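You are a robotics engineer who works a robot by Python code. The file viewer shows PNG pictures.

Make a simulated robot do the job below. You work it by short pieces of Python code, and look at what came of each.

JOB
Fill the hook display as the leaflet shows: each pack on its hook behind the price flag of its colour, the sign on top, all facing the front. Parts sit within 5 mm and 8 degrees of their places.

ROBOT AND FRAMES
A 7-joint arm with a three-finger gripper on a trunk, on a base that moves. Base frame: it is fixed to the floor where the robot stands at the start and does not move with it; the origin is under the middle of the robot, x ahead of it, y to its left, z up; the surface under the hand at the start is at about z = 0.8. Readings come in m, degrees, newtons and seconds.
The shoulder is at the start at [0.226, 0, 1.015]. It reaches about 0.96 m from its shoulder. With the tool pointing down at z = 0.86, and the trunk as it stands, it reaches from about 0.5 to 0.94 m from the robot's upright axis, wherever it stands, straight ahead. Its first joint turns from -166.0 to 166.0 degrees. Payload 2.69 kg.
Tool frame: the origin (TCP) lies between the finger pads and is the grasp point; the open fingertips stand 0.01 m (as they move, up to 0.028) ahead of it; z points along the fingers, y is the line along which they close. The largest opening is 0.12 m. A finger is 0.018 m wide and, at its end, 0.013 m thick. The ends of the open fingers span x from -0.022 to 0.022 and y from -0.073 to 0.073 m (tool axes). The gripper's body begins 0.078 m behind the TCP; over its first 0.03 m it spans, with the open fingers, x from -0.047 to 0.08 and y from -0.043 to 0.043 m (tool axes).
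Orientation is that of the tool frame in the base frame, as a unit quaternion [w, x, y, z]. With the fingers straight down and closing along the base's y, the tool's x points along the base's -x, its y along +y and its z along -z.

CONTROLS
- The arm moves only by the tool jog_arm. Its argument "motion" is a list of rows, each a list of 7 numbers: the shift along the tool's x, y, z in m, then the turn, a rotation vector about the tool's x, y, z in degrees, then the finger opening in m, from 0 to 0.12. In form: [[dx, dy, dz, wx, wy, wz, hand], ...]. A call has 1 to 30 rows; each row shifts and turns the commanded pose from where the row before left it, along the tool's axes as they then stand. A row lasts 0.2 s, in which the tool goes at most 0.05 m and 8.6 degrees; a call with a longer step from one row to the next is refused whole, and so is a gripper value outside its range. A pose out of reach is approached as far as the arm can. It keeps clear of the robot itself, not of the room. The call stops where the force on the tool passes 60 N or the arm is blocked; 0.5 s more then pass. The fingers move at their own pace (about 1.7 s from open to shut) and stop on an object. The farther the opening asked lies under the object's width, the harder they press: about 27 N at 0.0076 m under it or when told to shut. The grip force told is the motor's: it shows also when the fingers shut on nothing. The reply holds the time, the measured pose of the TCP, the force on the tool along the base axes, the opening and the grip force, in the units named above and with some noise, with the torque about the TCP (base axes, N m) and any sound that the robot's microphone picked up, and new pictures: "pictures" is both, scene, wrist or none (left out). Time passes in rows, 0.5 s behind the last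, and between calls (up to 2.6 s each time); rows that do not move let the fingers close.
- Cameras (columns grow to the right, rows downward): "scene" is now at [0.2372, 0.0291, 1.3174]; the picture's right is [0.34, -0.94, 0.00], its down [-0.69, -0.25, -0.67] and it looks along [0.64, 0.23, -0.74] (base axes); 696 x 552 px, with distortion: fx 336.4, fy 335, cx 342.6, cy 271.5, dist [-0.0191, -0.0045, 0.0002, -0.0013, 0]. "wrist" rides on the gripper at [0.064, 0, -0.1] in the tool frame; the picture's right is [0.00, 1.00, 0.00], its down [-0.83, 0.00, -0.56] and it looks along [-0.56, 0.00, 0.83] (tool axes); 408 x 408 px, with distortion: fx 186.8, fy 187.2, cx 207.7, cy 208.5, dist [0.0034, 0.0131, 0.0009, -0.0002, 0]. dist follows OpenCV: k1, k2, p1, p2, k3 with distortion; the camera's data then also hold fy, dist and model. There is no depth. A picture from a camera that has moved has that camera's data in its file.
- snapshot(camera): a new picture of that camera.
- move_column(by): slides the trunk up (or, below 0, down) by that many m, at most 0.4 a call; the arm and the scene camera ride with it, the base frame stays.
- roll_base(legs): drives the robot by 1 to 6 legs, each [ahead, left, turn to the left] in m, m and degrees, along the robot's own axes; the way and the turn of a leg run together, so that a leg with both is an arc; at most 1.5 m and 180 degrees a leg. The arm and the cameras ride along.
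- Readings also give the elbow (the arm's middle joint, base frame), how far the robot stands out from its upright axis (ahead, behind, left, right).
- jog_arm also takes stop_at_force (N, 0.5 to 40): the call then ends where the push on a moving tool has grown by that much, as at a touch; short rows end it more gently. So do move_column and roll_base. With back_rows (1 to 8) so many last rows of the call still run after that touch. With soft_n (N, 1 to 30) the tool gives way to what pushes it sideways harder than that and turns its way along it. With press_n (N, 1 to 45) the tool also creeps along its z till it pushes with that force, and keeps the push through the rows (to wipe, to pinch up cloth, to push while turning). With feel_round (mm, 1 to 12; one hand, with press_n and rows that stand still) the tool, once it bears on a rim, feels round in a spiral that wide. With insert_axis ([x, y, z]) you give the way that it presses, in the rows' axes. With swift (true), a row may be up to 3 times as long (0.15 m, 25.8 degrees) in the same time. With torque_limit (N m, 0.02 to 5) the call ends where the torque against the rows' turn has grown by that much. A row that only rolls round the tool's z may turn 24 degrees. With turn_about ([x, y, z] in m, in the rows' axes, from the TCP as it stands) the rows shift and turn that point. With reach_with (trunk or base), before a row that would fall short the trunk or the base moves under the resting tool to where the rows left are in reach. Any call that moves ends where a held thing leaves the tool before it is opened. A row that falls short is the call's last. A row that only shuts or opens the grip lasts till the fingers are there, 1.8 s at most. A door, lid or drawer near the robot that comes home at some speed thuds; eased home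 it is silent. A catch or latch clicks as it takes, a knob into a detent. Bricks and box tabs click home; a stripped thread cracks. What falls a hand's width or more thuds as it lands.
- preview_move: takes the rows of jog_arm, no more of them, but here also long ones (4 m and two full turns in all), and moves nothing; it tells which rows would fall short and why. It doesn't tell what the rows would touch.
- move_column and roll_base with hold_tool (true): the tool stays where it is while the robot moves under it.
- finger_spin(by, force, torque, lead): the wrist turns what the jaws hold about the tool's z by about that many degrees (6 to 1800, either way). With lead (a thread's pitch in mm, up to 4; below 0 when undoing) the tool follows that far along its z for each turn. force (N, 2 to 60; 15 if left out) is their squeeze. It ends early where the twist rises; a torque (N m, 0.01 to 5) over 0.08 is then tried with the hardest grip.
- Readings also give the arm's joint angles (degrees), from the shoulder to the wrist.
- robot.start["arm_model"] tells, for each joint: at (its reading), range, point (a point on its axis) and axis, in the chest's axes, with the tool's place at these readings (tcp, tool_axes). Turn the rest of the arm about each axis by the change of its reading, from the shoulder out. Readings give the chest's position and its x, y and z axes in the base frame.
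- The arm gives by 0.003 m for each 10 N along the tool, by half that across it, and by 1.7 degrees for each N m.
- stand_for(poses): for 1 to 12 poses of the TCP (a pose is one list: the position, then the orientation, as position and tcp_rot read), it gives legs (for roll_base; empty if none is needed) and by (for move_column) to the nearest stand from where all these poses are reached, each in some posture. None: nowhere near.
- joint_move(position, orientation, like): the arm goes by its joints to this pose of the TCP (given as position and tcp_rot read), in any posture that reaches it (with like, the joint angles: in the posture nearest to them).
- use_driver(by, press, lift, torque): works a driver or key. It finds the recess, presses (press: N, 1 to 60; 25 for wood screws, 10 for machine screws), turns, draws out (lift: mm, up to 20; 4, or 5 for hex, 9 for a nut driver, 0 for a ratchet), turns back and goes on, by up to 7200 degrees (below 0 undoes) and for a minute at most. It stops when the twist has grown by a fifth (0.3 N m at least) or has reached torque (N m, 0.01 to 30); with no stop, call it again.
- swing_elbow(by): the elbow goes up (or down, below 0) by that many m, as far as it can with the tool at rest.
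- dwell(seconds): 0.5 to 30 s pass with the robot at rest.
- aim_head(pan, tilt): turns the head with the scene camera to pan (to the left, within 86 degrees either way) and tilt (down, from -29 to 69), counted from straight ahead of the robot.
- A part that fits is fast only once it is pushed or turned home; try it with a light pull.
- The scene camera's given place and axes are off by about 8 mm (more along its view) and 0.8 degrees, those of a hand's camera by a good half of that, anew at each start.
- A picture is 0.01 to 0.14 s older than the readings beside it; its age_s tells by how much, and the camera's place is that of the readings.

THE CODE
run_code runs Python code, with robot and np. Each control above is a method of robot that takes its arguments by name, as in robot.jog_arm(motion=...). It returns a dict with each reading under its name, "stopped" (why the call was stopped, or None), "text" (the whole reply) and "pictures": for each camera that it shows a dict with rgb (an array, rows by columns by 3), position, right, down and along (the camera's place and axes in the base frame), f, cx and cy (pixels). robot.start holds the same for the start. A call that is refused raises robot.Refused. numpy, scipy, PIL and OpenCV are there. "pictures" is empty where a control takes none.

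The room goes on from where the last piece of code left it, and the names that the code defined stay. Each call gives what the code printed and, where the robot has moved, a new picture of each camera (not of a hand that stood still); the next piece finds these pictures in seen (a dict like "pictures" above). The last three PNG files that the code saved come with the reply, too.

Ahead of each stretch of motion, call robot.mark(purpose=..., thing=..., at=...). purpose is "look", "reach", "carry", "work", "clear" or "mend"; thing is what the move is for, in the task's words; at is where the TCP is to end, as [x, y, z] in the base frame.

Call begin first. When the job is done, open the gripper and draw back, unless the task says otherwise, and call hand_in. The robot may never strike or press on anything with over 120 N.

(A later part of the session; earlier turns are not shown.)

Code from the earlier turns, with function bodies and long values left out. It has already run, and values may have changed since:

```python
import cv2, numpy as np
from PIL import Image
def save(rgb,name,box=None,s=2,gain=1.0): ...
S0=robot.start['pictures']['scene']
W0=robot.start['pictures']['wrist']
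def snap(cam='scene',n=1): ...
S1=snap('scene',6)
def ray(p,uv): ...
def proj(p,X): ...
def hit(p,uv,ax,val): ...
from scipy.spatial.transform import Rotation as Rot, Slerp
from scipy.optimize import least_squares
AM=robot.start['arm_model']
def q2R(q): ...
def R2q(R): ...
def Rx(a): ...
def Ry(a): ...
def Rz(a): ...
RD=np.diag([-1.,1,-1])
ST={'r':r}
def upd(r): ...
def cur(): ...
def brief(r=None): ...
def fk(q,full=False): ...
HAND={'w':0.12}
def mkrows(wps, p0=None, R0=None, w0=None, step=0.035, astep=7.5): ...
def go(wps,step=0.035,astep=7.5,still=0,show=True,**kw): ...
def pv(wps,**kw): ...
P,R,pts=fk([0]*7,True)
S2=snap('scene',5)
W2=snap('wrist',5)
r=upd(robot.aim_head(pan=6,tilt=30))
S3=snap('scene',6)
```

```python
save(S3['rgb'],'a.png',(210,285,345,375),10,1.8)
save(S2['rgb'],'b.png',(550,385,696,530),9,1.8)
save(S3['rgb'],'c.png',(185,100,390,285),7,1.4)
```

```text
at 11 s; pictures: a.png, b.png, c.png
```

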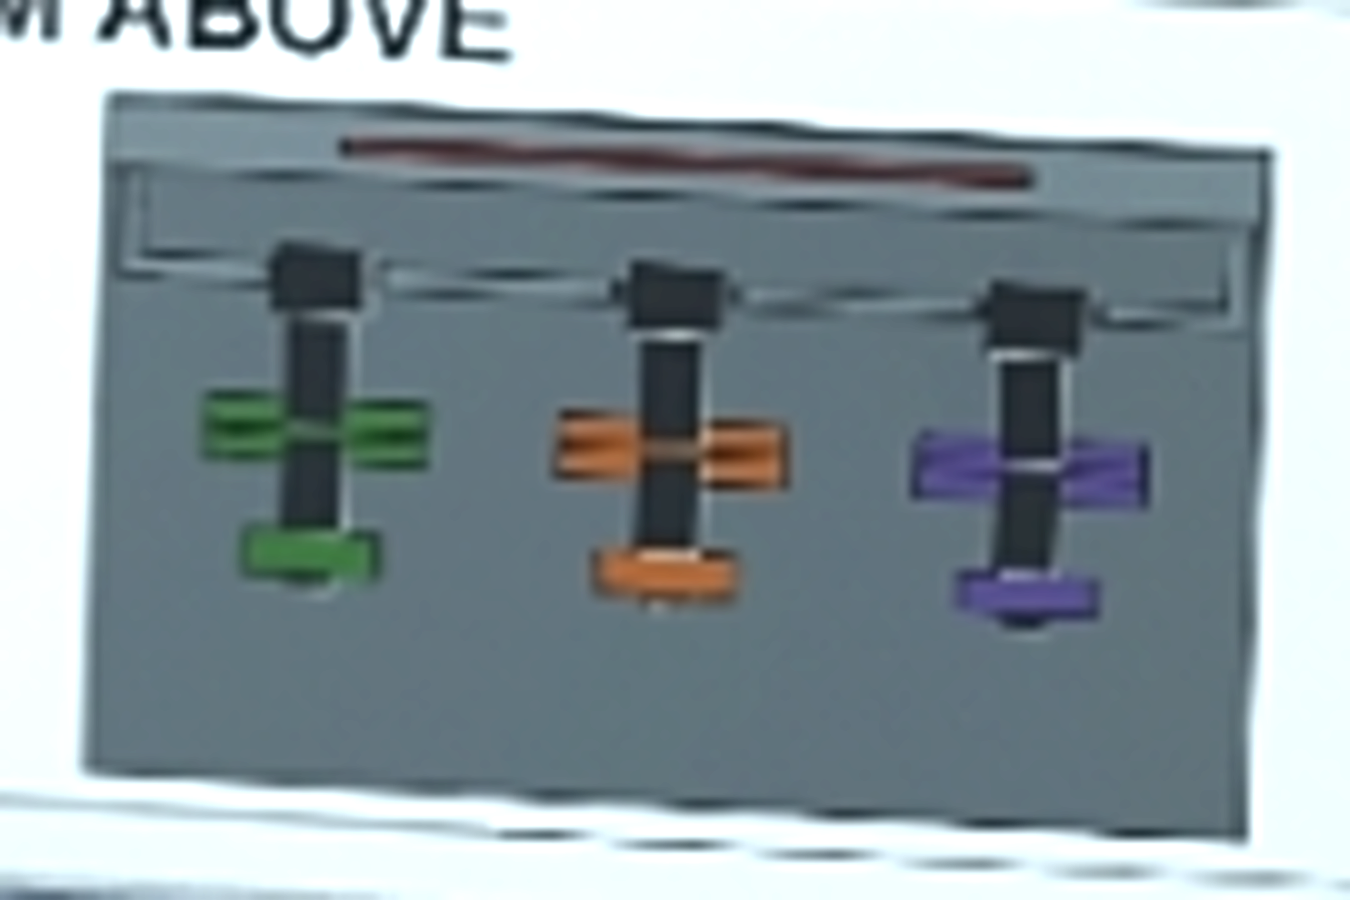

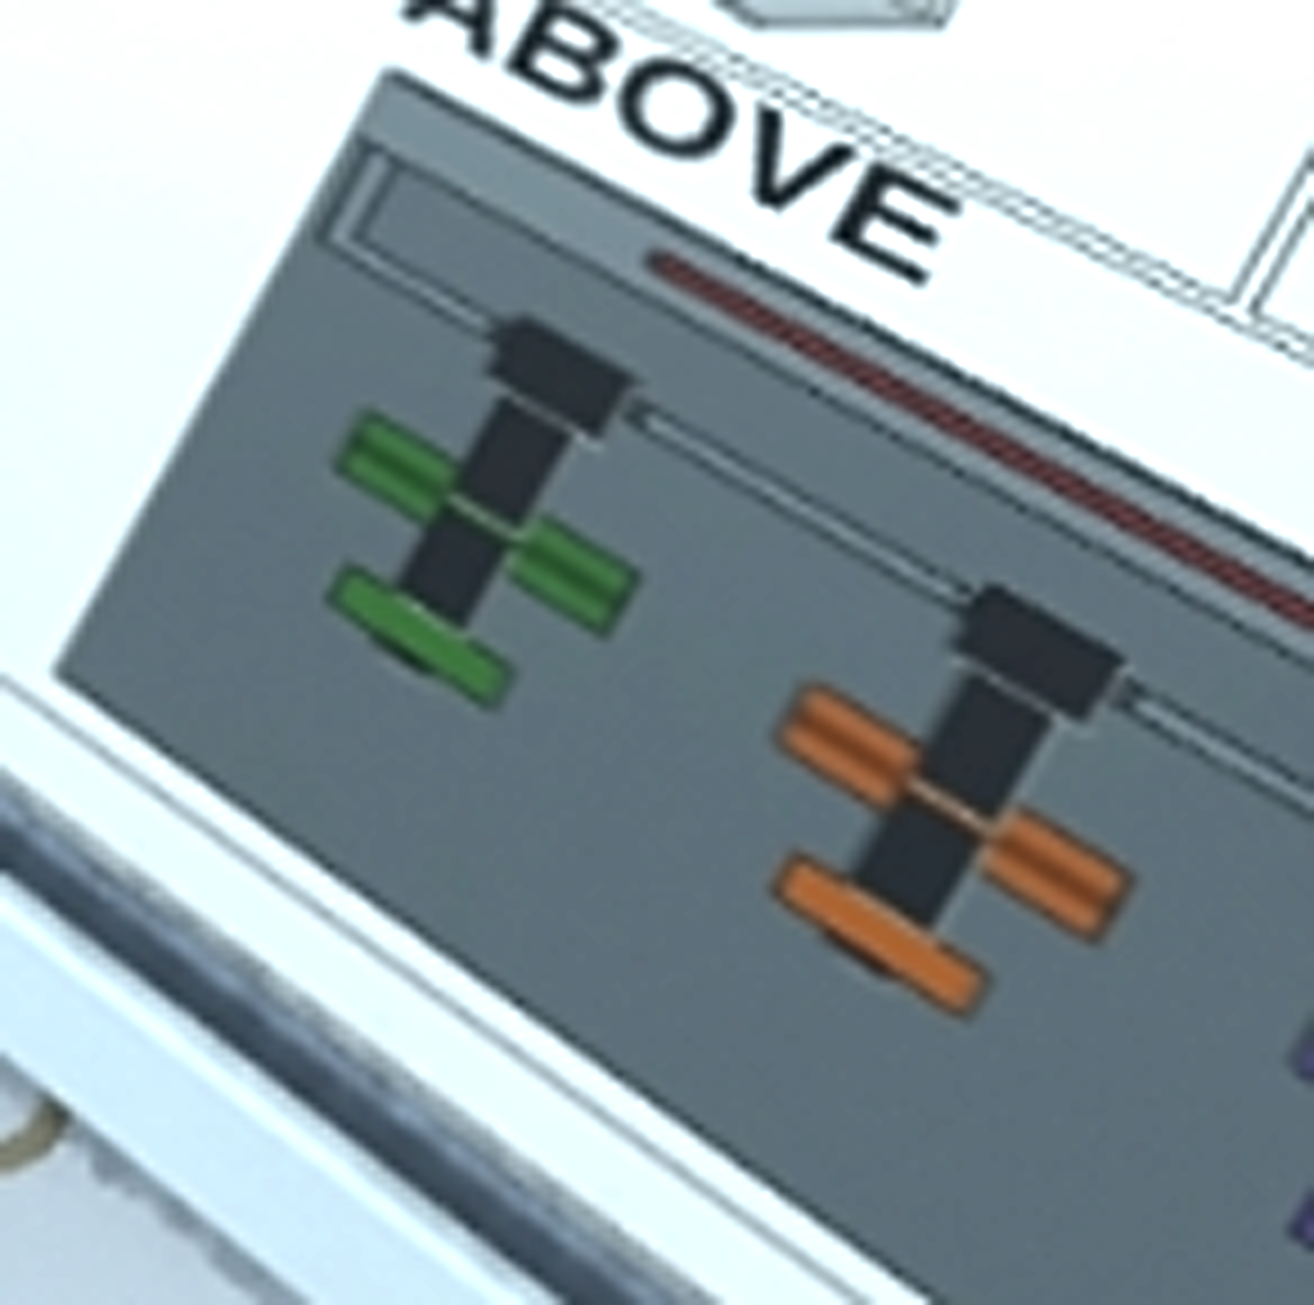

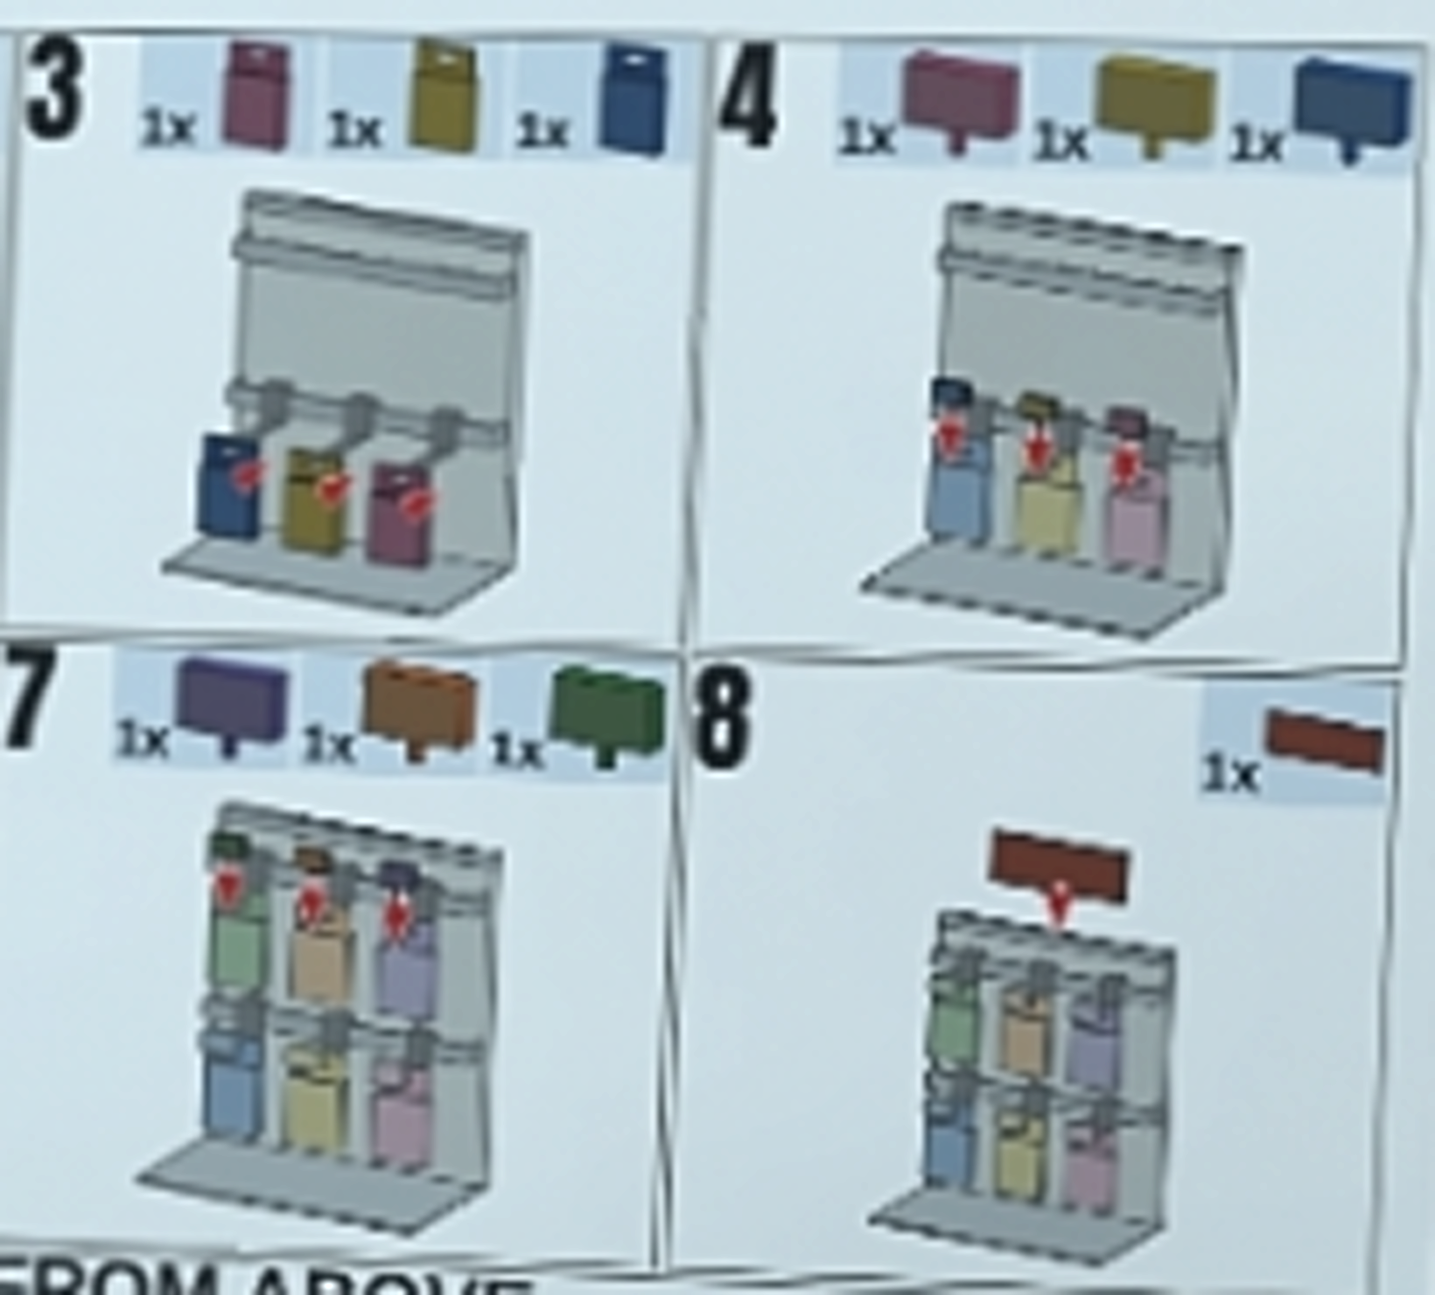

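```python
def zoom(p,name,box,s=6,gain=1.6,gam=1.0,pts=None,segs=None,tick=10):
    rgb=p['rgb'] if isinstance(p,dict) else p
    x0,y0,x1,y1=[int(v) for v in box]; x0=max(x0,0);y0=max(y0,0);x1=min(x1,rgb.shape[1]);y1=min(y1,rgb.shape[0])
    im=cv2.resize(rgb[y0:y1,x0:x1].astype(np.float32),None,fx=s,fy=s,interpolation=cv2.INTER_CUBIC)
    im=(255*np.clip(im*gain/255,0,1)**gam).astype(np.uint8).copy()
    f=lambda u,v:(int(round((u-x0+.5)*s-.5)),int(round((v-y0+.5)*s-.5)))
    for u in range((x0//tick+1)*tick,x1,tick):
        a=f(u,y0);cv2.line(im,(a[0],0),(a[0],8),(255,255,0),1);cv2.putText(im,str(u),(a[0]-12,20),0,0.4,(255,255,0),1)
    for v in range((y0//tick+1)*tick,y1,tick):
        a=f(x0,v);cv2.line(im,(0,a[1]),(8,a[1]),(255,255,0),1);cv2.putText(im,str(v),(10,a[1]+4),0,0.4,(255,255,0),1)
    if segs is not None:
        for A,B in segs:
            X=np.linspace(A,B,12)
            if ((X-p['position'])@p['along']).min()<0.02: continue
            uv=proj(p,X)
            if np.abs(uv).max()>3000: continue
            for i in range(11): cv2.line(im,f(*uv[i]),f(*uv[i+1]),(255,40,40),1,cv2.LINE_AA)
    if pts is not None:
        for uv in proj(p,np.array(pts)):
            cv2.drawMarker(im,f(*uv),(0,255,0),cv2.MARKER_CROSS,10,1)
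    Image.fromarray(im).save(name)
def zp(box,s,X,Y): return (box[0]+(X+.5)/s-.5, box[1]+(Y+.5)/s-.5)
src=np.float32([zp((210,285),10,*a) for a in [(108,94),(1272,150),(1247,840),(85,770)]])
H=cv2.getPerspectiveTransform(src,np.float32([[0,0],[1440,0],[1440,840],[0,840]]))
save(cv2.warpPerspective(S3['rgb'],H,(1440,840),flags=cv2.INTER_CUBIC),'a.png',None,1,1.8)
zoom(S3,'b.png',(390,190,650,510),4)
zoom(W2,'c.png',(50,90,360,340),5,1.4)
```

```text
at 11 s; pictures: a.png, b.png, c.png
```

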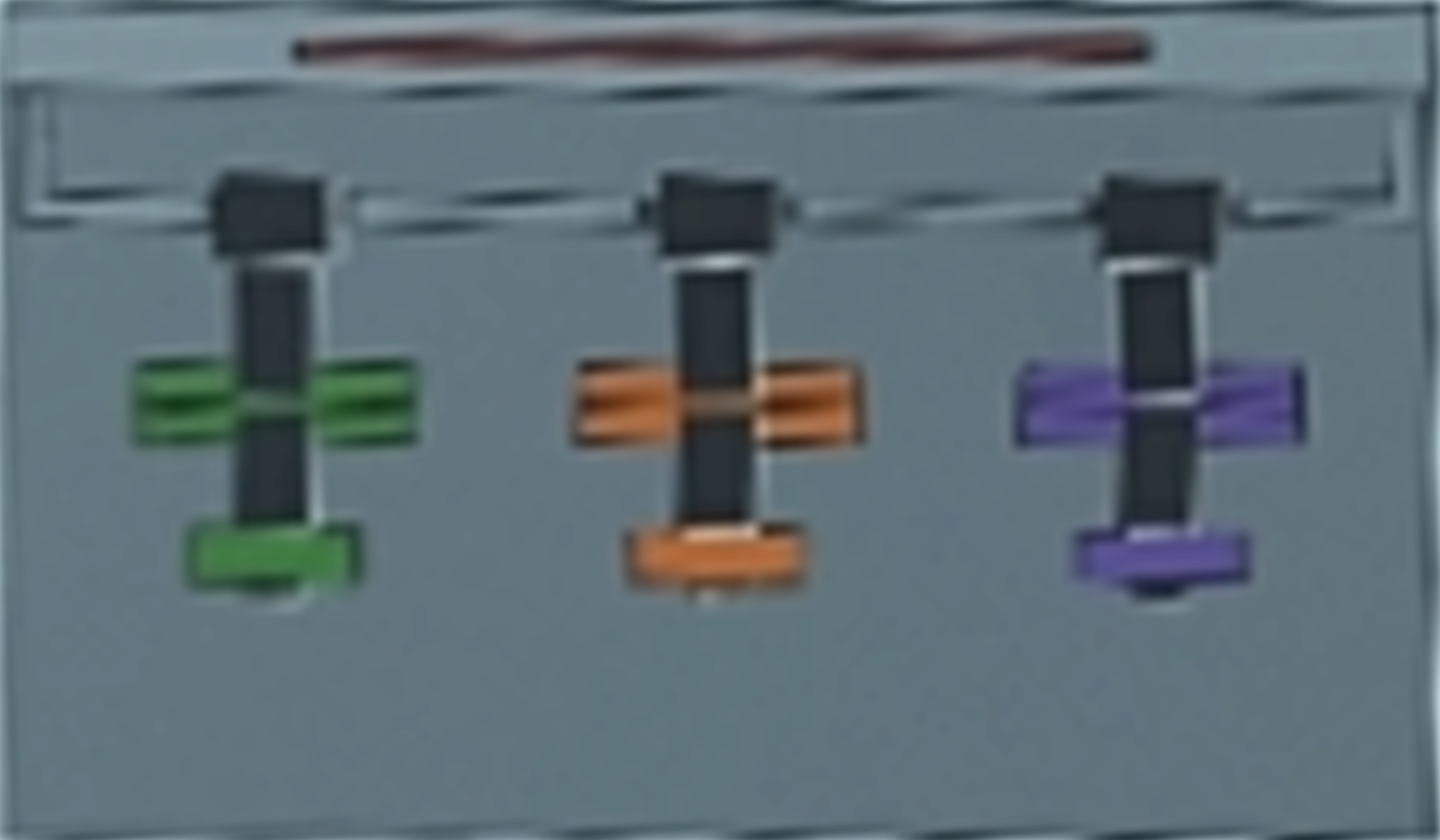

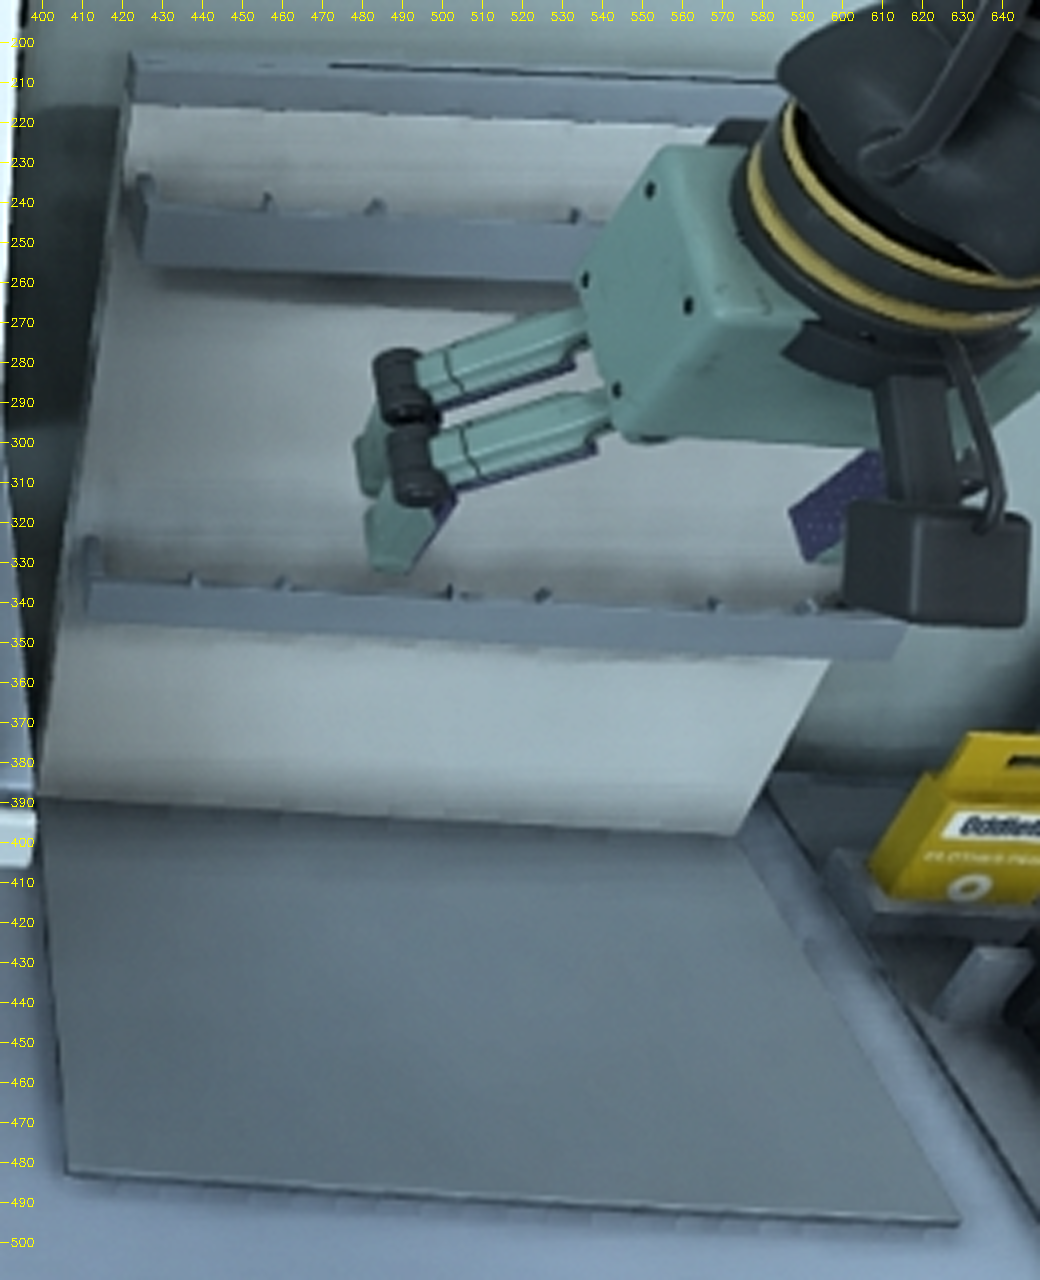

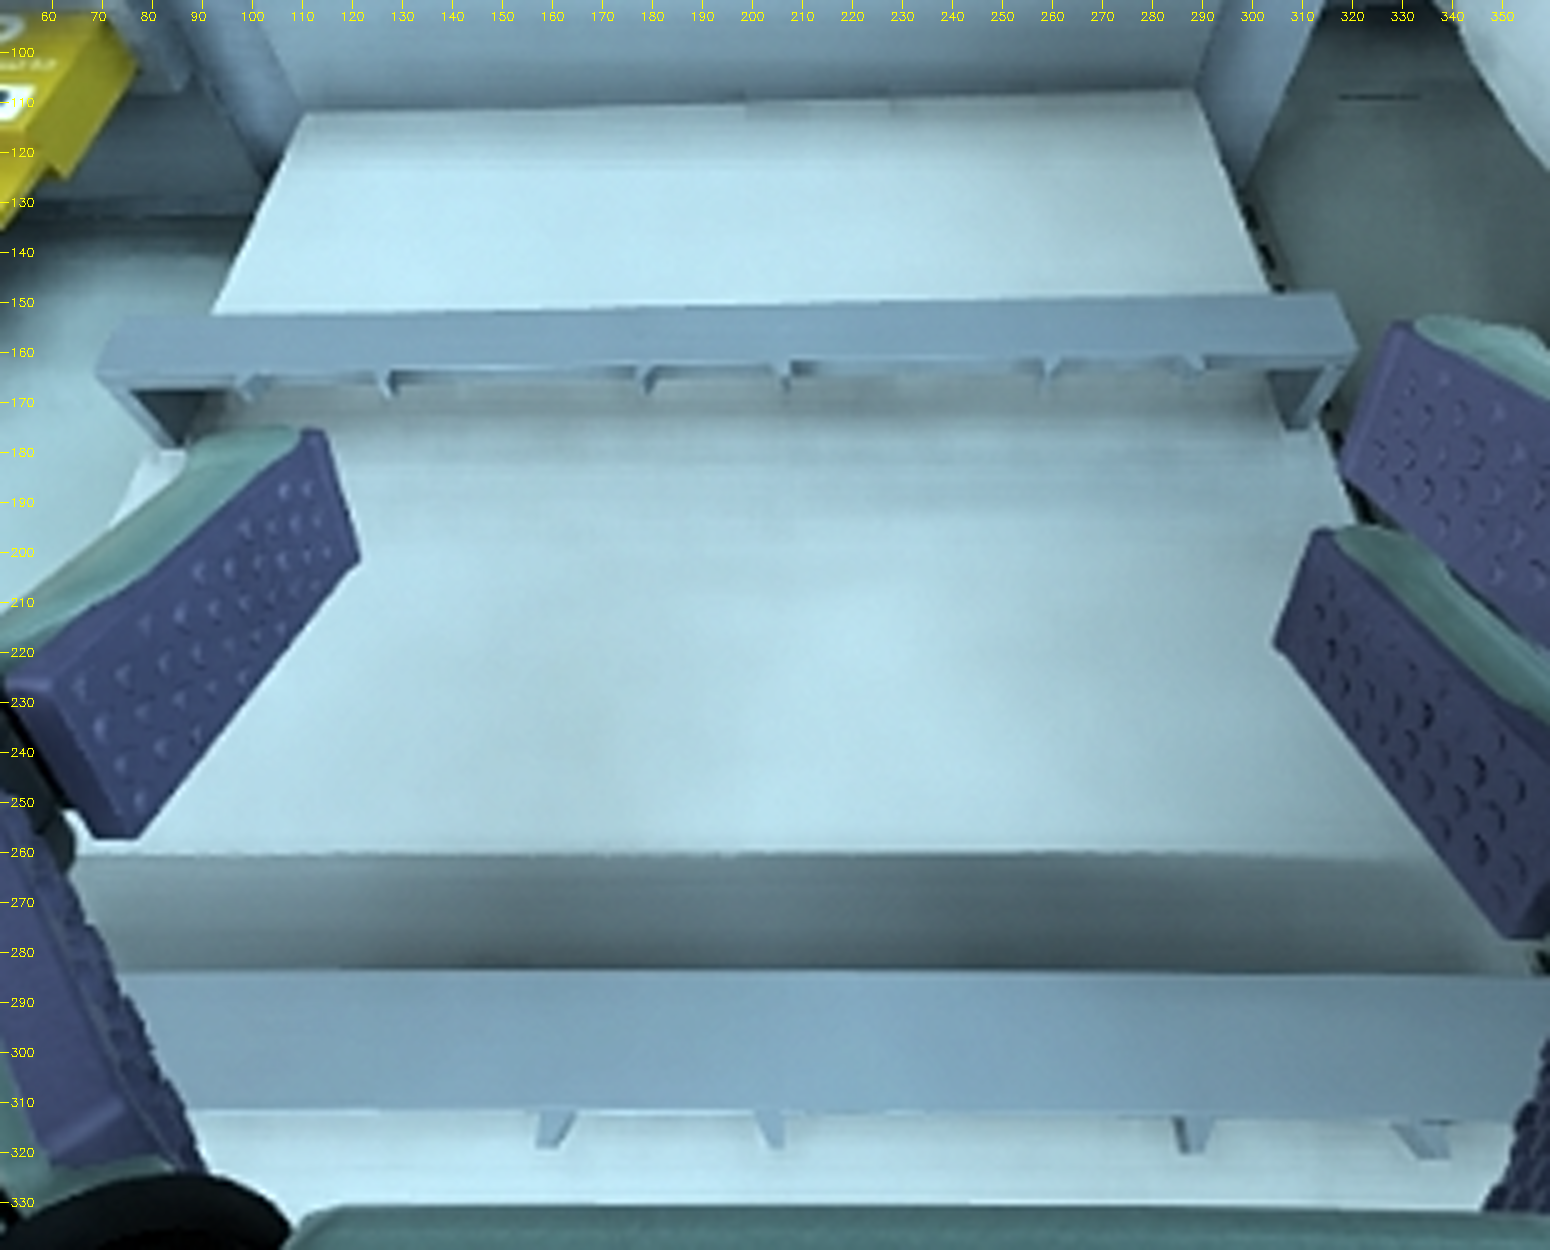

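```python
V={'S0':S0,'S1':S1,'S3':S3,'W0':W0,'W2':W2}
def cor(p,e,e2=None):
    R=np.stack([p['right'],p['down'],p['along']],1); U,_,Vt=np.linalg.svd(R);R=U@Vt
    e=np.array(e) if e2 is None else np.array(e)+np.array(e2)
    q=dict(p);q['position']=p['position']+R@e[:3];R2=R@Rot.from_rotvec(e[3:]).as_matrix()
    q['right'],q['down'],q['along']=R2.T;return q
D0=dict(ox=0.74,oy=0.535,oz=0.803,yaw=2.,hw=0.175,bd=0.187,rx=-0.035,rw=0.17,z1=0.17,z2=0.34,rh=0.025,zt=0.39,ch=0.02,cx=-0.003)
def dpt(D,n):
    s=1 if n[-1]=='L' else -1;k=n[:-1]
    l={'bb':(0,s*D['hw'],0),'bf':(-D['bd'],s*D['hw'],0),'lt':(D['rx'],s*D['rw'],D['z1']),'lb':(D['rx'],s*D['rw'],D['z1']-D['rh']),
       'ut':(D['rx'],s*D['rw'],D['z2']),'ub':(D['rx'],s*D['rw'],D['z2']-D['rh']),'ct':(D['cx'],s*D['hw'],D['zt']),'cb':(D['cx'],s*D['hw'],D['zt']-D['ch'])}[k]
    return np.array([D['ox'],D['oy'],D['oz']])+Rz(D['yaw'])@np.array(l)
obs=[]
def add(v,box,s,d):
    for n,xy in d.items(): obs.append((v,n,np.array(zp(box,s,*xy))))
add('S0',(0,0),4,dict(bbL=(622,825),bbR=(1126,936),bfL=(413,1022),bfR=(974,1174),ltL=(464,598),lbL=(483,637),ltR=(1044,710),lbR=(1049,746),utL=(274,229),ubL=(300,283),utR=(966,311),ubR=(974,365),ctL=(273,100),cbL=(291,138),ctR=(996,157),cbR=(1003,200)))
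add('S3',(390,190),4,dict(bbR=(735,835),bfL=(66,1170),bfR=(961,1220),ltL=(90,580),lbL=(85,618),lbR=(890,660),utL=(147,210),ubL=(141,266),ctL=(135,66),cbL=(131,104)))
add('W2',(50,90),5,dict(bbR=(305,114),bbL=(1194,90),lbR=(121,317),ltR=(96,372),lbL=(1334,293),ltL=(1358,348)))
add('S1',(0,0),2,dict(bbL=(758,697),bbR=(976,861),bfL=(650,746),bfR=(851,956),ltL=(749,599),lbR=(978,753),ubR=(1018,588),utL=(755,468)))
keys=list(D0)
def res(x):
    D=dict(zip(keys,x));es=x[len(keys):len(keys)+6];ew=x[len(keys)+6:]
    C={v:cor(V[v],es if v[0]=='S' else ew) for v in V}
    r=[(proj(C[v],dpt(D,n))[0]-uv)/0.6 for v,n,uv in obs]
    return np.concatenate(r+[es[:3]/0.006,es[3:]/0.01,ew[:3]/0.003,ew[3:]/0.006])
s=least_squares(res,np.r_[list(D0.values()),np.zeros(12)]);sd=np.sqrt(np.diag(np.linalg.inv(s.jac.T@s.jac)))
D=dict(zip(keys,s.x));ES=s.x[-12:-6];EW=s.x[-6:]
print({k:(round(v,4),round(e,4)) for (k,v),e in zip(D.items(),sd)},ES,EW,sd[-12:],np.sqrt(np.mean(s.fun**2)))
def tri(lst):
    A=np.zeros((3,3));b=np.zeros(3)
    for p,uv in lst:
        o,d=ray(p,uv);M=np.eye(3)-np.outer(d,d);A+=M;b+=M@o
    X=np.linalg.solve(A,b)
    s=least_squares(lambda X:np.concatenate([proj(p,X)[0]-uv for p,uv in lst]),X)
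    return s.x,np.round(s.fun,1)
C={v:cor(V[v],ES if v[0]=='S' else EW) for v in V}
a=lambda X,Y:(C['S0'],zp((230,160),4,X,Y)); b=lambda X,Y:(C['W0'],zp((190,0),5,X,Y))
for n,l in dict(packTR=[a(1184,390),b(395,1181)],packBodyFR=[a(1152,452),b(362,1075)],flagTRrear=[a(1088,797),b(468,400)],flagTLrear=[a(978,777),b(655,385)],flagTRfront=[a(1089,820),b(477,328)],hole=[a(1018,770),b(497,502)],shoeTFR=[a(1088,585),b(549,822)],shoeTFL=[a(1013,572),b(443,825)],shoeTRR=[a(1088,556),b(538,892)],slot=[a(1091,402),b(510,1137)],trayFR=[a(1110,912),b(338,288)],barRootL=[a(1001,636),b(487,775)],barRootR=[a(1043,642),b(420,777)]).items(): print(n,*tri(l))
```

```text
{'ox': (np.float64(0.718), np.float64(0.0009)), 'oy': (np.float64(0.5174), np.float64(0.0012)), 'oz': (np.float64(0.8057), np.float64(0.003)), 'yaw': (np.float64(2.2614), np.float64(0.1187)), 'hw': (np.float64(0.1695), np.float64(0.0003)), 'bd': (np.float64(0.1783), np.float64(0.0008)), 'rx': (np.float64(-0.0318), np.float64(0.0008)), 'rw': (np.float64(0.1648), np.float64(0.0003)), 'z1': (np.float64(0.1678), np.float64(0.0008)), 'z2': (np.float64(0.337), np.float64(0.0008)), 'rh': (np.float64(0.0202), np.float64(0.0005)), 'zt': (np.float64(0.3784), np.float64(0.0009)), 'ch': (np.float64(0.0139), np.float64(0.0007)), 'cx': (np.float64(-0.0001), np.float64(0.0012))} [-0.0002  0.0026 -0.0026 -0.0102  0.004  -0.0074] [-0.0029  0.0031  0.0081 -0.0042 -0.002   0.0011] [0.0018 0.0023 0.0013 0.0021 0.0015 0.001  0.0018 0.0024 0.0016 0.0044
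 0.004  0.0025] 0.7550639573936488
packTR [ 0.7078 -0.1311  0.9182] [-0.   0.1  0.   0.1]
packBodyFR [ 0.7016 -0.1316  0.8831] [0.1 1.1 0.3 0.8]
flagTRrear [ 0.5459 -0.1247  0.8449] [0.4 0.8 0.5 0.5]
flagTLrear [ 0.5433 -0.0837  0.8413] [0.1 0.2 0.1 0.1]
flagTRfront [ 0.534  -0.1257  0.8464] [0.8 1.5 0.9 0.9]
hole [ 0.5666 -0.1043  0.8192] [0.1 0.2 0.1 0.1]
shoeTFR [ 0.6224 -0.1048  0.8875] [-0.8 -3.7 -1.3 -2.4]
shoeTFL [ 0.6571 -0.0964  0.8224] [1.2 5.3 2.3 4. ]
shoeTRR [ 0.6384 -0.1037  0.8887] [-0.8 -4.4 -1.4 -2.9]
slot [ 0.7039 -0.0982  0.9045] [ 0.  -0.6 -0.1 -0.4]
trayFR [ 0.5235 -0.148   0.8053] [0.4 0.6 0.5 0.3]
barRootL [ 0.6353 -0.0912  0.8191] [-0.3 -1.1 -0.5 -0.8]
barRootR [ 0.637  -0.1099  0.8186] [-0.1 -0.2 -0.1 -0.1]
at 11 s; pictures: none, as the robot has not moved
```

```python
def intool(p,P,R):
    q=dict(p);q['position']=R.T@(p['position']-P)
    for k in('right','down','along'):q[k]=R.T@p[k]
    return q
T0=(np.array(robot.start['position']),q2R(robot.start['tcp_rot']));T3=cur()
c0=intool(C['S0'],*T0);c3=intool(C['S3'],*T3)
for A,B in [((548,244),(650,189)),((580,318),(688,304)),((468,354),(585,279)),((490,428),(616,389)),((275,545),(425,492))]:
    print(tri([(c0,zp((500,120),4,*A)),(c3,zp((390,190),4,*B))]))
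print('wrist cam in tool',intool(W0,*T0)['position'],intool(W2,*T3)['position'],intool(W0,*T0)['along'],intool(W2,*T3)['along'])
print('wall',hit(C['W0'],zp((190,0),5,200,1139),2,0.802),hit(C['S0'],zp((230,160),4,1220,472),2,0.802),hit(C['W2'],zp((50,90),5,150,218),2,0.803))
zoom(S0,'a.png',(335,170,475,270),9,1.8)
zoom(S3,'b.png',(560,300,696,552),5,2.0)
zoom(S1,'c.png',(420,390,696,552),5,2.0)
```

```text
(array([-0.0149,  0.0452, -0.1288]), array([ 0.5,  0.1, -0.5, -0. ]))
(array([ 0.0181,  0.0444, -0.1279]), array([ 0.3,  0. , -0.3, -0. ]))
(array([-0.0148,  0.0451, -0.093 ]), array([ 0.3,  0.1, -0.3, -0. ]))
(array([ 0.0185,  0.0449, -0.0925]), array([ 0.4,  0.1, -0.5, -0. ]))
(array([ 0.022 ,  0.0744, -0.0409]), array([ 0.5,  0.1, -0.5, -0.1]))
wrist cam in tool [ 0.0657  0.0014 -0.1006] [ 0.0627 -0.0004 -0.0982] [-0.5576 -0.0014  0.8301] [-0.5547 -0.0001  0.8321]
wall [ 0.7908 -0.1638  0.802 ] [ 0.7899 -0.1948  0.802 ] [0.7754 0.2576 0.803 ]
at 11 s; pictures: a.png, b.png, c.png
```

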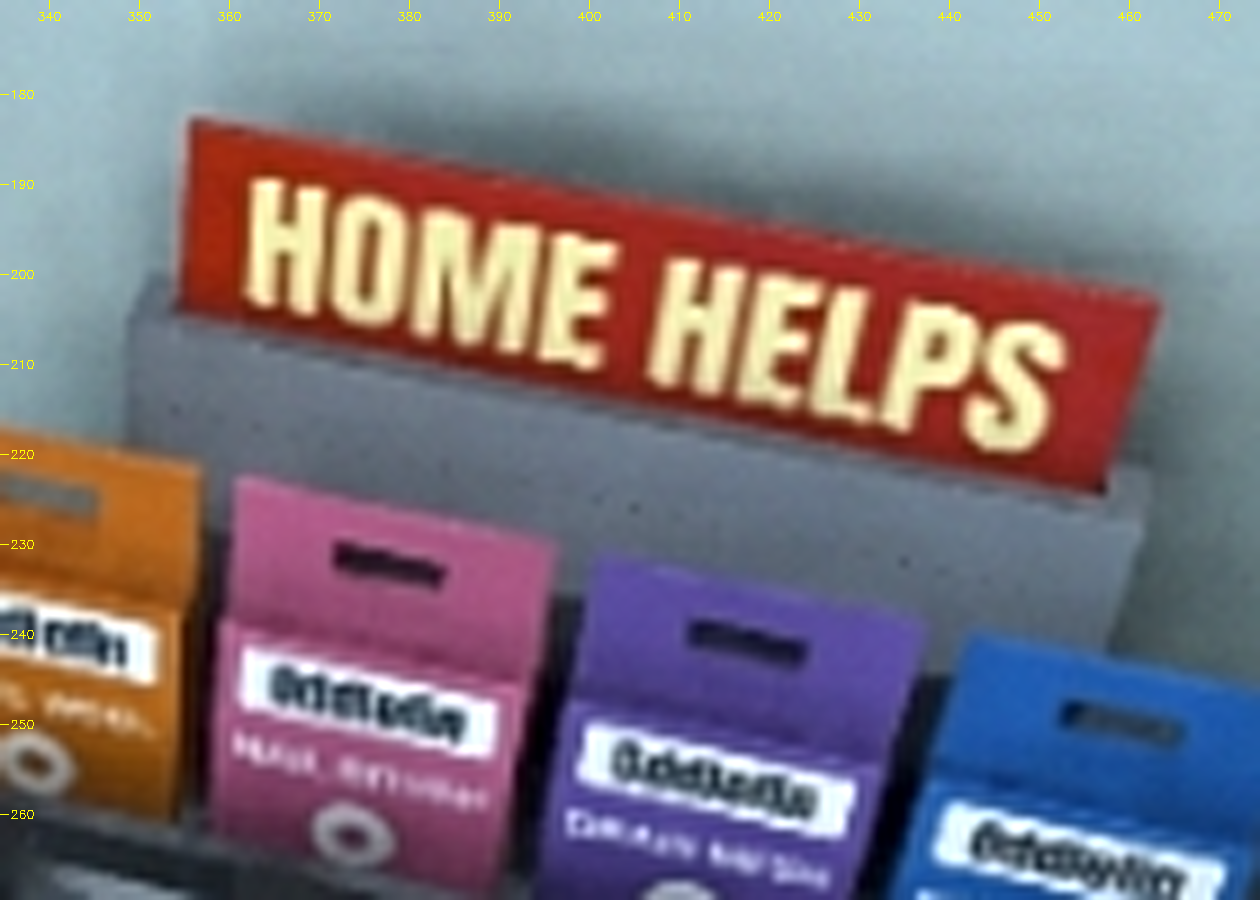

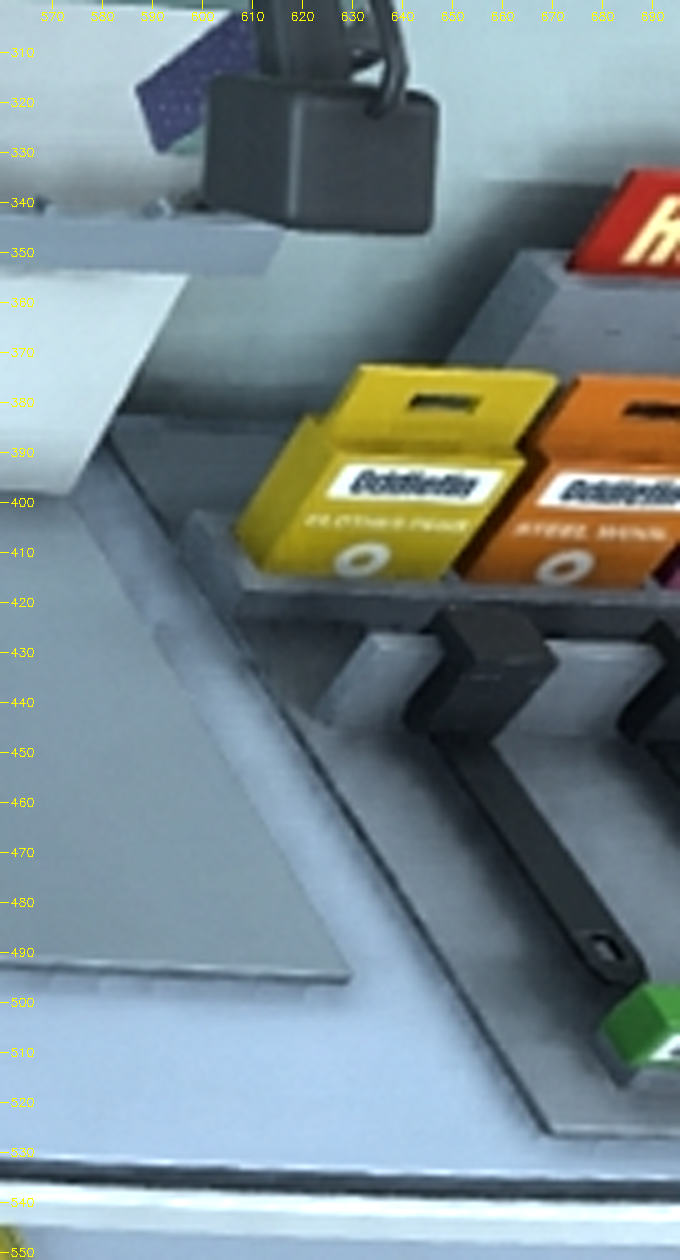

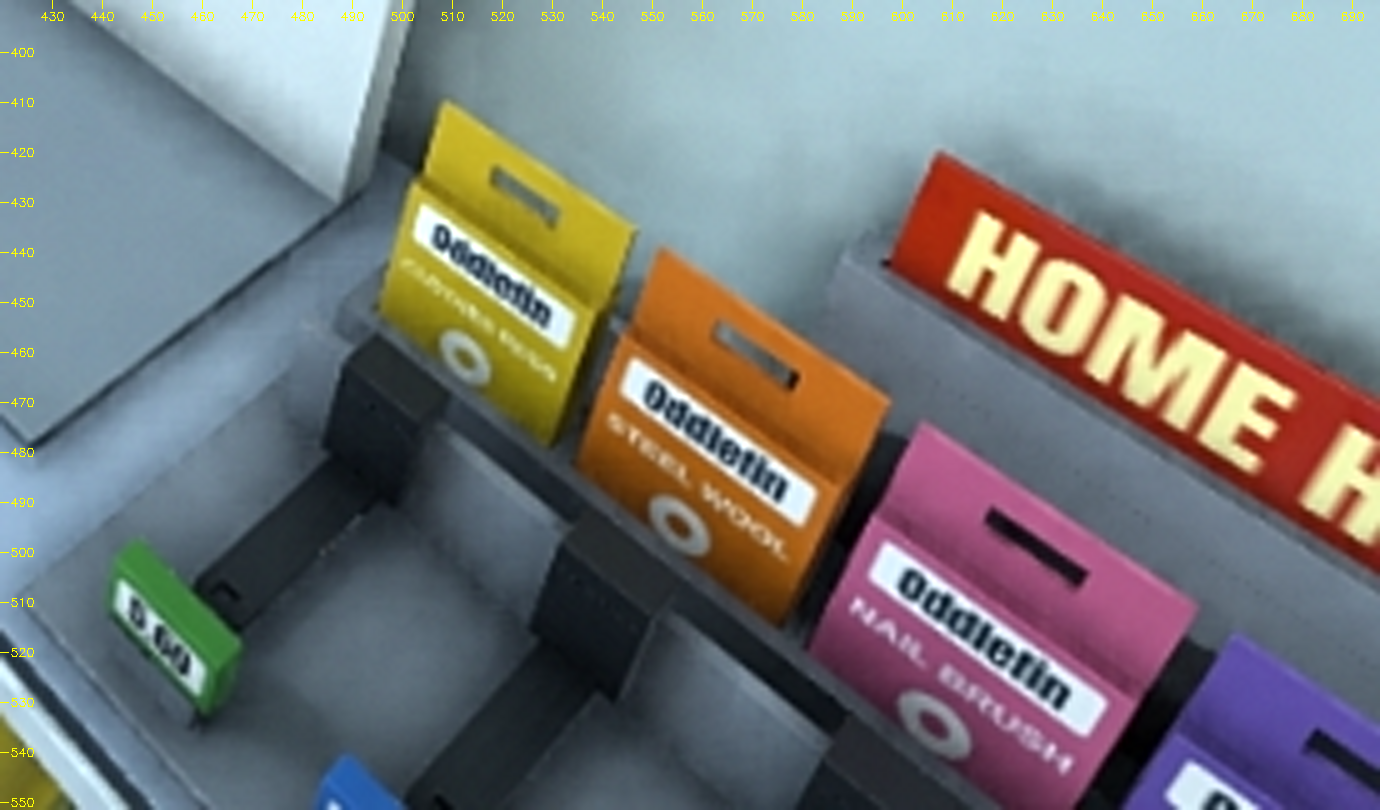

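```python
a9=lambda X,Y:(C['S0'],zp((335,170),9,X,Y)); s3=lambda X,Y:(C['S3'],zp((560,300),5,X,Y)); s1=lambda X,Y:(C['S1'],zp((420,390),5,X,Y))
for n,l in dict(signTL=[a9(190,118),s3(630,171),s1(937,151)],signBL=[a9(176,310),s3(568,270),s1(886,266)],holdFL=[a9(128,320),s3(560,280),s1(841,264)],
  yelTL=[a(228,190),s3(359,365),s1(445,100)],yelTR=[a(360,216),s3(560,374),s1(637,229)],yelBL=[a(231,257),s3(317,450),s1(412,182)],slot=[a(294,228),s3(444,403),s1(524,196)],
  shoeTFL=[a(223,383),s3(480,657),s1(342,366)],shoeTFR=[a(277,395),s3(558,660),s1(421,421)],shoeTRL=[a(240,357),s3(447,606),s1(378,334)],hole=[a(199,547),s3(606,945),s1(224,594)],
  flagTLrear=[a(131,548),s3(638,984),s1(138,539)],flagTLfront=[a(117,566),s3(670,1028),s1(112,560)],barL=[a(240,447),s3(440,735),s1(333,456)],barR=[a(274,455),s3(490,738),s1(382,494)]).items(): print(n,*tri(l))
LIM=np.array(AM['range'])
def ik(P,R,chest,q0,hd=0,wq=0.002):
    Rc=Rz(hd);Pl=Rc.T@(np.array(P)-chest);Rl=Rc.T@R
    def f(q):
        p,r=fk(q);return np.r_[(p-Pl)*100,Rot.from_matrix(Rl.T@r).as_rotvec()*20,(q-q0)*wq]
    s=least_squares(f,np.clip(q0,LIM[:,0]+3.1,LIM[:,1]-3.1),bounds=(LIM[:,0]+3,LIM[:,1]-3))
    p,r,pts=fk(s.x,True)
    return np.round(s.x),round(np.linalg.norm(s.fun[:6]),2),Rc@pts[3]+chest
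YAW=2.26
def RH(t): return Rz(YAW)@Ry(-t)@RD
RP0=np.array([[0,1.,0],[1,0,0],[0,0,-1]])
def RP(side,fw=0): return Rz(YAW)@Ry(-fw)@Rx(side)@RP0
poses={'hookR':((0.585,-0.104,0.835),RH(35)),'hookL':((0.57,0.27,0.835),RH(35)),'flagL':((0.52,0.27,0.85),RH(35)),'packR':((0.707,-0.125,0.935),RP(15)),'lowL':((0.62,0.62,0.955),RH(35)),'upL':((0.62,0.62,1.17),RH(35)),'upR':((0.6,0.41,1.16),RH(35)),
 'pupR':((0.58,0.385,1.135),RP(20,18)),'pupL':((0.64,0.6,1.135),RP(20,18)),'sign':((0.72,0.45,1.27),RP(40,8))}
q0=np.array(ST['r']['joint angles'])
for bx,by in [(0,0.3),(0.04,0.35),(-0.04,0.3)]:
    print(bx,by)
    for n,(P,R) in poses.items(): print('  ',n,*ik(P,R,np.array([bx+0.126,by,1.015]),q0+np.array([-30,0,0,0,0,0,50 if n[0] in 'ps' else 20])))
```

```text
signTL [0.7581 0.1881 0.9573] [ 0.1  0.4  0.  -0.2 -0.  -0.2]
signBL [0.7559 0.1882 0.9099] [ 0.4  0.1 -0.   0.4 -0.  -0.4]
holdFL [0.7476 0.1969 0.9097] [ 0.2  0.5 -0.1  1.3  0.7 -1.4]
yelTL [0.6923 0.3045 0.9165] [ 0.4  0.1  0.   0.2 -0.1 -0.3]
yelTR [0.694  0.2371 0.9176] [-0.   0.3  0.   0.1  0.2 -0.3]
yelBL [0.6873 0.3055 0.8793] [ 0.2 -0.3 -0.   0.4 -0.  -0.1]
slot [0.6912 0.2707 0.903 ] [ 0.2  0.3  0.   0.1  0.1 -0.4]
shoeTFL [0.6226 0.281  0.8579] [ 0.   0.2 -0.1  0.9  0.7 -0.8]
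shoeTFR [0.6252 0.2543 0.8577] [-0.1 -0.2 -0.   0.2  0.2  0. ]
shoeTRL [0.6408 0.281  0.8596] [-0.1 -0.2 -0.1  0.6  0.5 -0.3]
hole [0.5547 0.2657 0.8173] [-0.2  0.7 -0.   0.2  0.6 -0.5]
flagTLrear [0.5311 0.284  0.8391] [-0.1  0.1 -0.   0.2  0.3 -0.2]
flagTLfront [0.5188 0.2837 0.8399] [ 0.   0.5  0.   0.   0.2 -0.4]
barL [0.6213 0.276  0.8183] [ 0.1 -0.9 -0.1  0.8  0.2 -0. ]
barR [0.6227 0.2584 0.818 ] [-0.1 -1.  -0.1  0.3 -0.1  0.5]
0 0.3
   hookR [ 116.  109. -101.  119.  -90.   37. -169.] 3.57 [ 0.1085 -0.0241  1.1245]
   hookL [  83.   98.  -84.  144. -101.   73. -118.] 5.24 [ 0.3045 -0.0494  1.0662]
   flagL [  86.   97.  -77.  144.  -88.   78. -124.] 8.18 [ 0.2829 -0.0538  1.0647]
   packR [  65.   97.  -74.   40.  -83.  112. -113.] 0.0 [ 0.4086 -0.0075  1.0697]
   lowL [  12.  109.  -80.  119. -103.   99.  -77.] 0.0 [0.5647 0.2619 1.1362]
   upL [  9. 121. -61.  96. -91. 112. -94.] 0.19 [0.5271 0.2847 1.2149]
   upR [  55.  121.  -44.  119.  -74.  100. -105.] 0.0 [0.4146 0.0711 1.2222]
   pupR [ 74. 119. -48. 117. -47.  81. -34.] 0.0 [0.3351 0.0174 1.2127]
   pupL [ 28. 121. -64.  98. -67.  85. -14.] 0.0 [0.5062 0.1869 1.2139]
   sign [ 38. 120. -57.  66. -46.  95. -42.] 0.0 [0.4826 0.1357 1.2099]
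0.04 0.35
   hookR [ 118.  118. -109.  118.  -90.   25. -169.] 5.53 [0.1423 0.049  1.1729]
   hookL [ 100.   91.  -82.  144.  -92.   72. -139.] 6.63 [ 0.2367 -0.0103  1.0277]
   flagL [ 107.   85.  -75.  144.  -81.   80. -148.] 9.15 [ 0.1947 -0.004   0.9936]
   packR [  67.   99.  -79.   33.  -81.  112. -122.] 0.01 [0.4374 0.0382 1.0801]
   lowL [ 20. 112. -76. 130. -97.  97. -72.] 0.0 [0.5874 0.2678 1.1594]
   upL [ 19. 121. -54. 107. -85. 112. -90.] 0.73 [0.5571 0.2808 1.2184]
   upR [  68.  119.  -36.  125.  -68.   99. -109.] 0.0 [0.3999 0.0778 1.2121]
   pupR [ 84. 115. -42. 121. -43.  85. -38.] 0.0 [0.3226 0.0381 1.1894]
   pupL [ 39. 121. -57. 108. -62.  84. -12.] 0.0 [0.5158 0.1838 1.2171]
   sign [ 50. 119. -54.  74. -40.  95. -42.] 0.0 [0.4822 0.1356 1.2103]
-0.04 0.3
   hookR [ 110.  106.  -99.  114.  -90.   40. -169.] 3.18 [ 0.1004 -0.0393  1.1066]
   hookL [  81.   93.  -85.  144. -111.   76. -116.] 2.61 [ 0.28   -0.0488  1.034 ]
   flagL [  84.   98.  -80.  144.  -96.   75. -120.] 5.71 [ 0.2595 -0.0502  1.0682]
   packR [  49.  100.  -73.   12.  -92.  112. -126.] 0.38 [0.4448 0.0581 1.0884]
   lowL [  13.  107.  -80.  113. -106.   97.  -83.] 0.0 [0.5281 0.2562 1.1242]
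   upL [   9.  121.  -64.   91.  -93.  109. -100.] 0.0 [0.4881 0.2851 1.2135]
   upR [  53.  121.  -49.  114.  -77.   98. -110.] 0.0 [0.3845 0.0779 1.2202]
   pupR [ 68. 119. -53. 111. -51.  82. -36.] 0.0 [0.3248 0.0268 1.2073]
   pupL [ 26. 121. -67.  91. -68.  84. -20.] 0.0 [0.4713 0.1969 1.2121]
   sign [ 30. 119. -57.  54. -52. 100. -46.] 0.0 [0.4654 0.1708 1.205 ]
at 11 s; pictures: none, as the robot has not moved
```

```python
R=np.eye(3)
for i in range(7):
    a_=np.array(AM['axis'][i]);print(np.round(R@a_,2));R=R@Rot.from_rotvec(a_*np.radians(-AM['at'][i])).as_matrix()
```

```text
[ 0.  0. -1.]
[-0. -1.  0.]
[-0.  0. -1.]
[ 0. -1. -0.]
[-0.  0. -1.]
[ 0. -1. -0.]
[-0.  0. -1.]
at 11 s; pictures: none, as the robot has not moved
```

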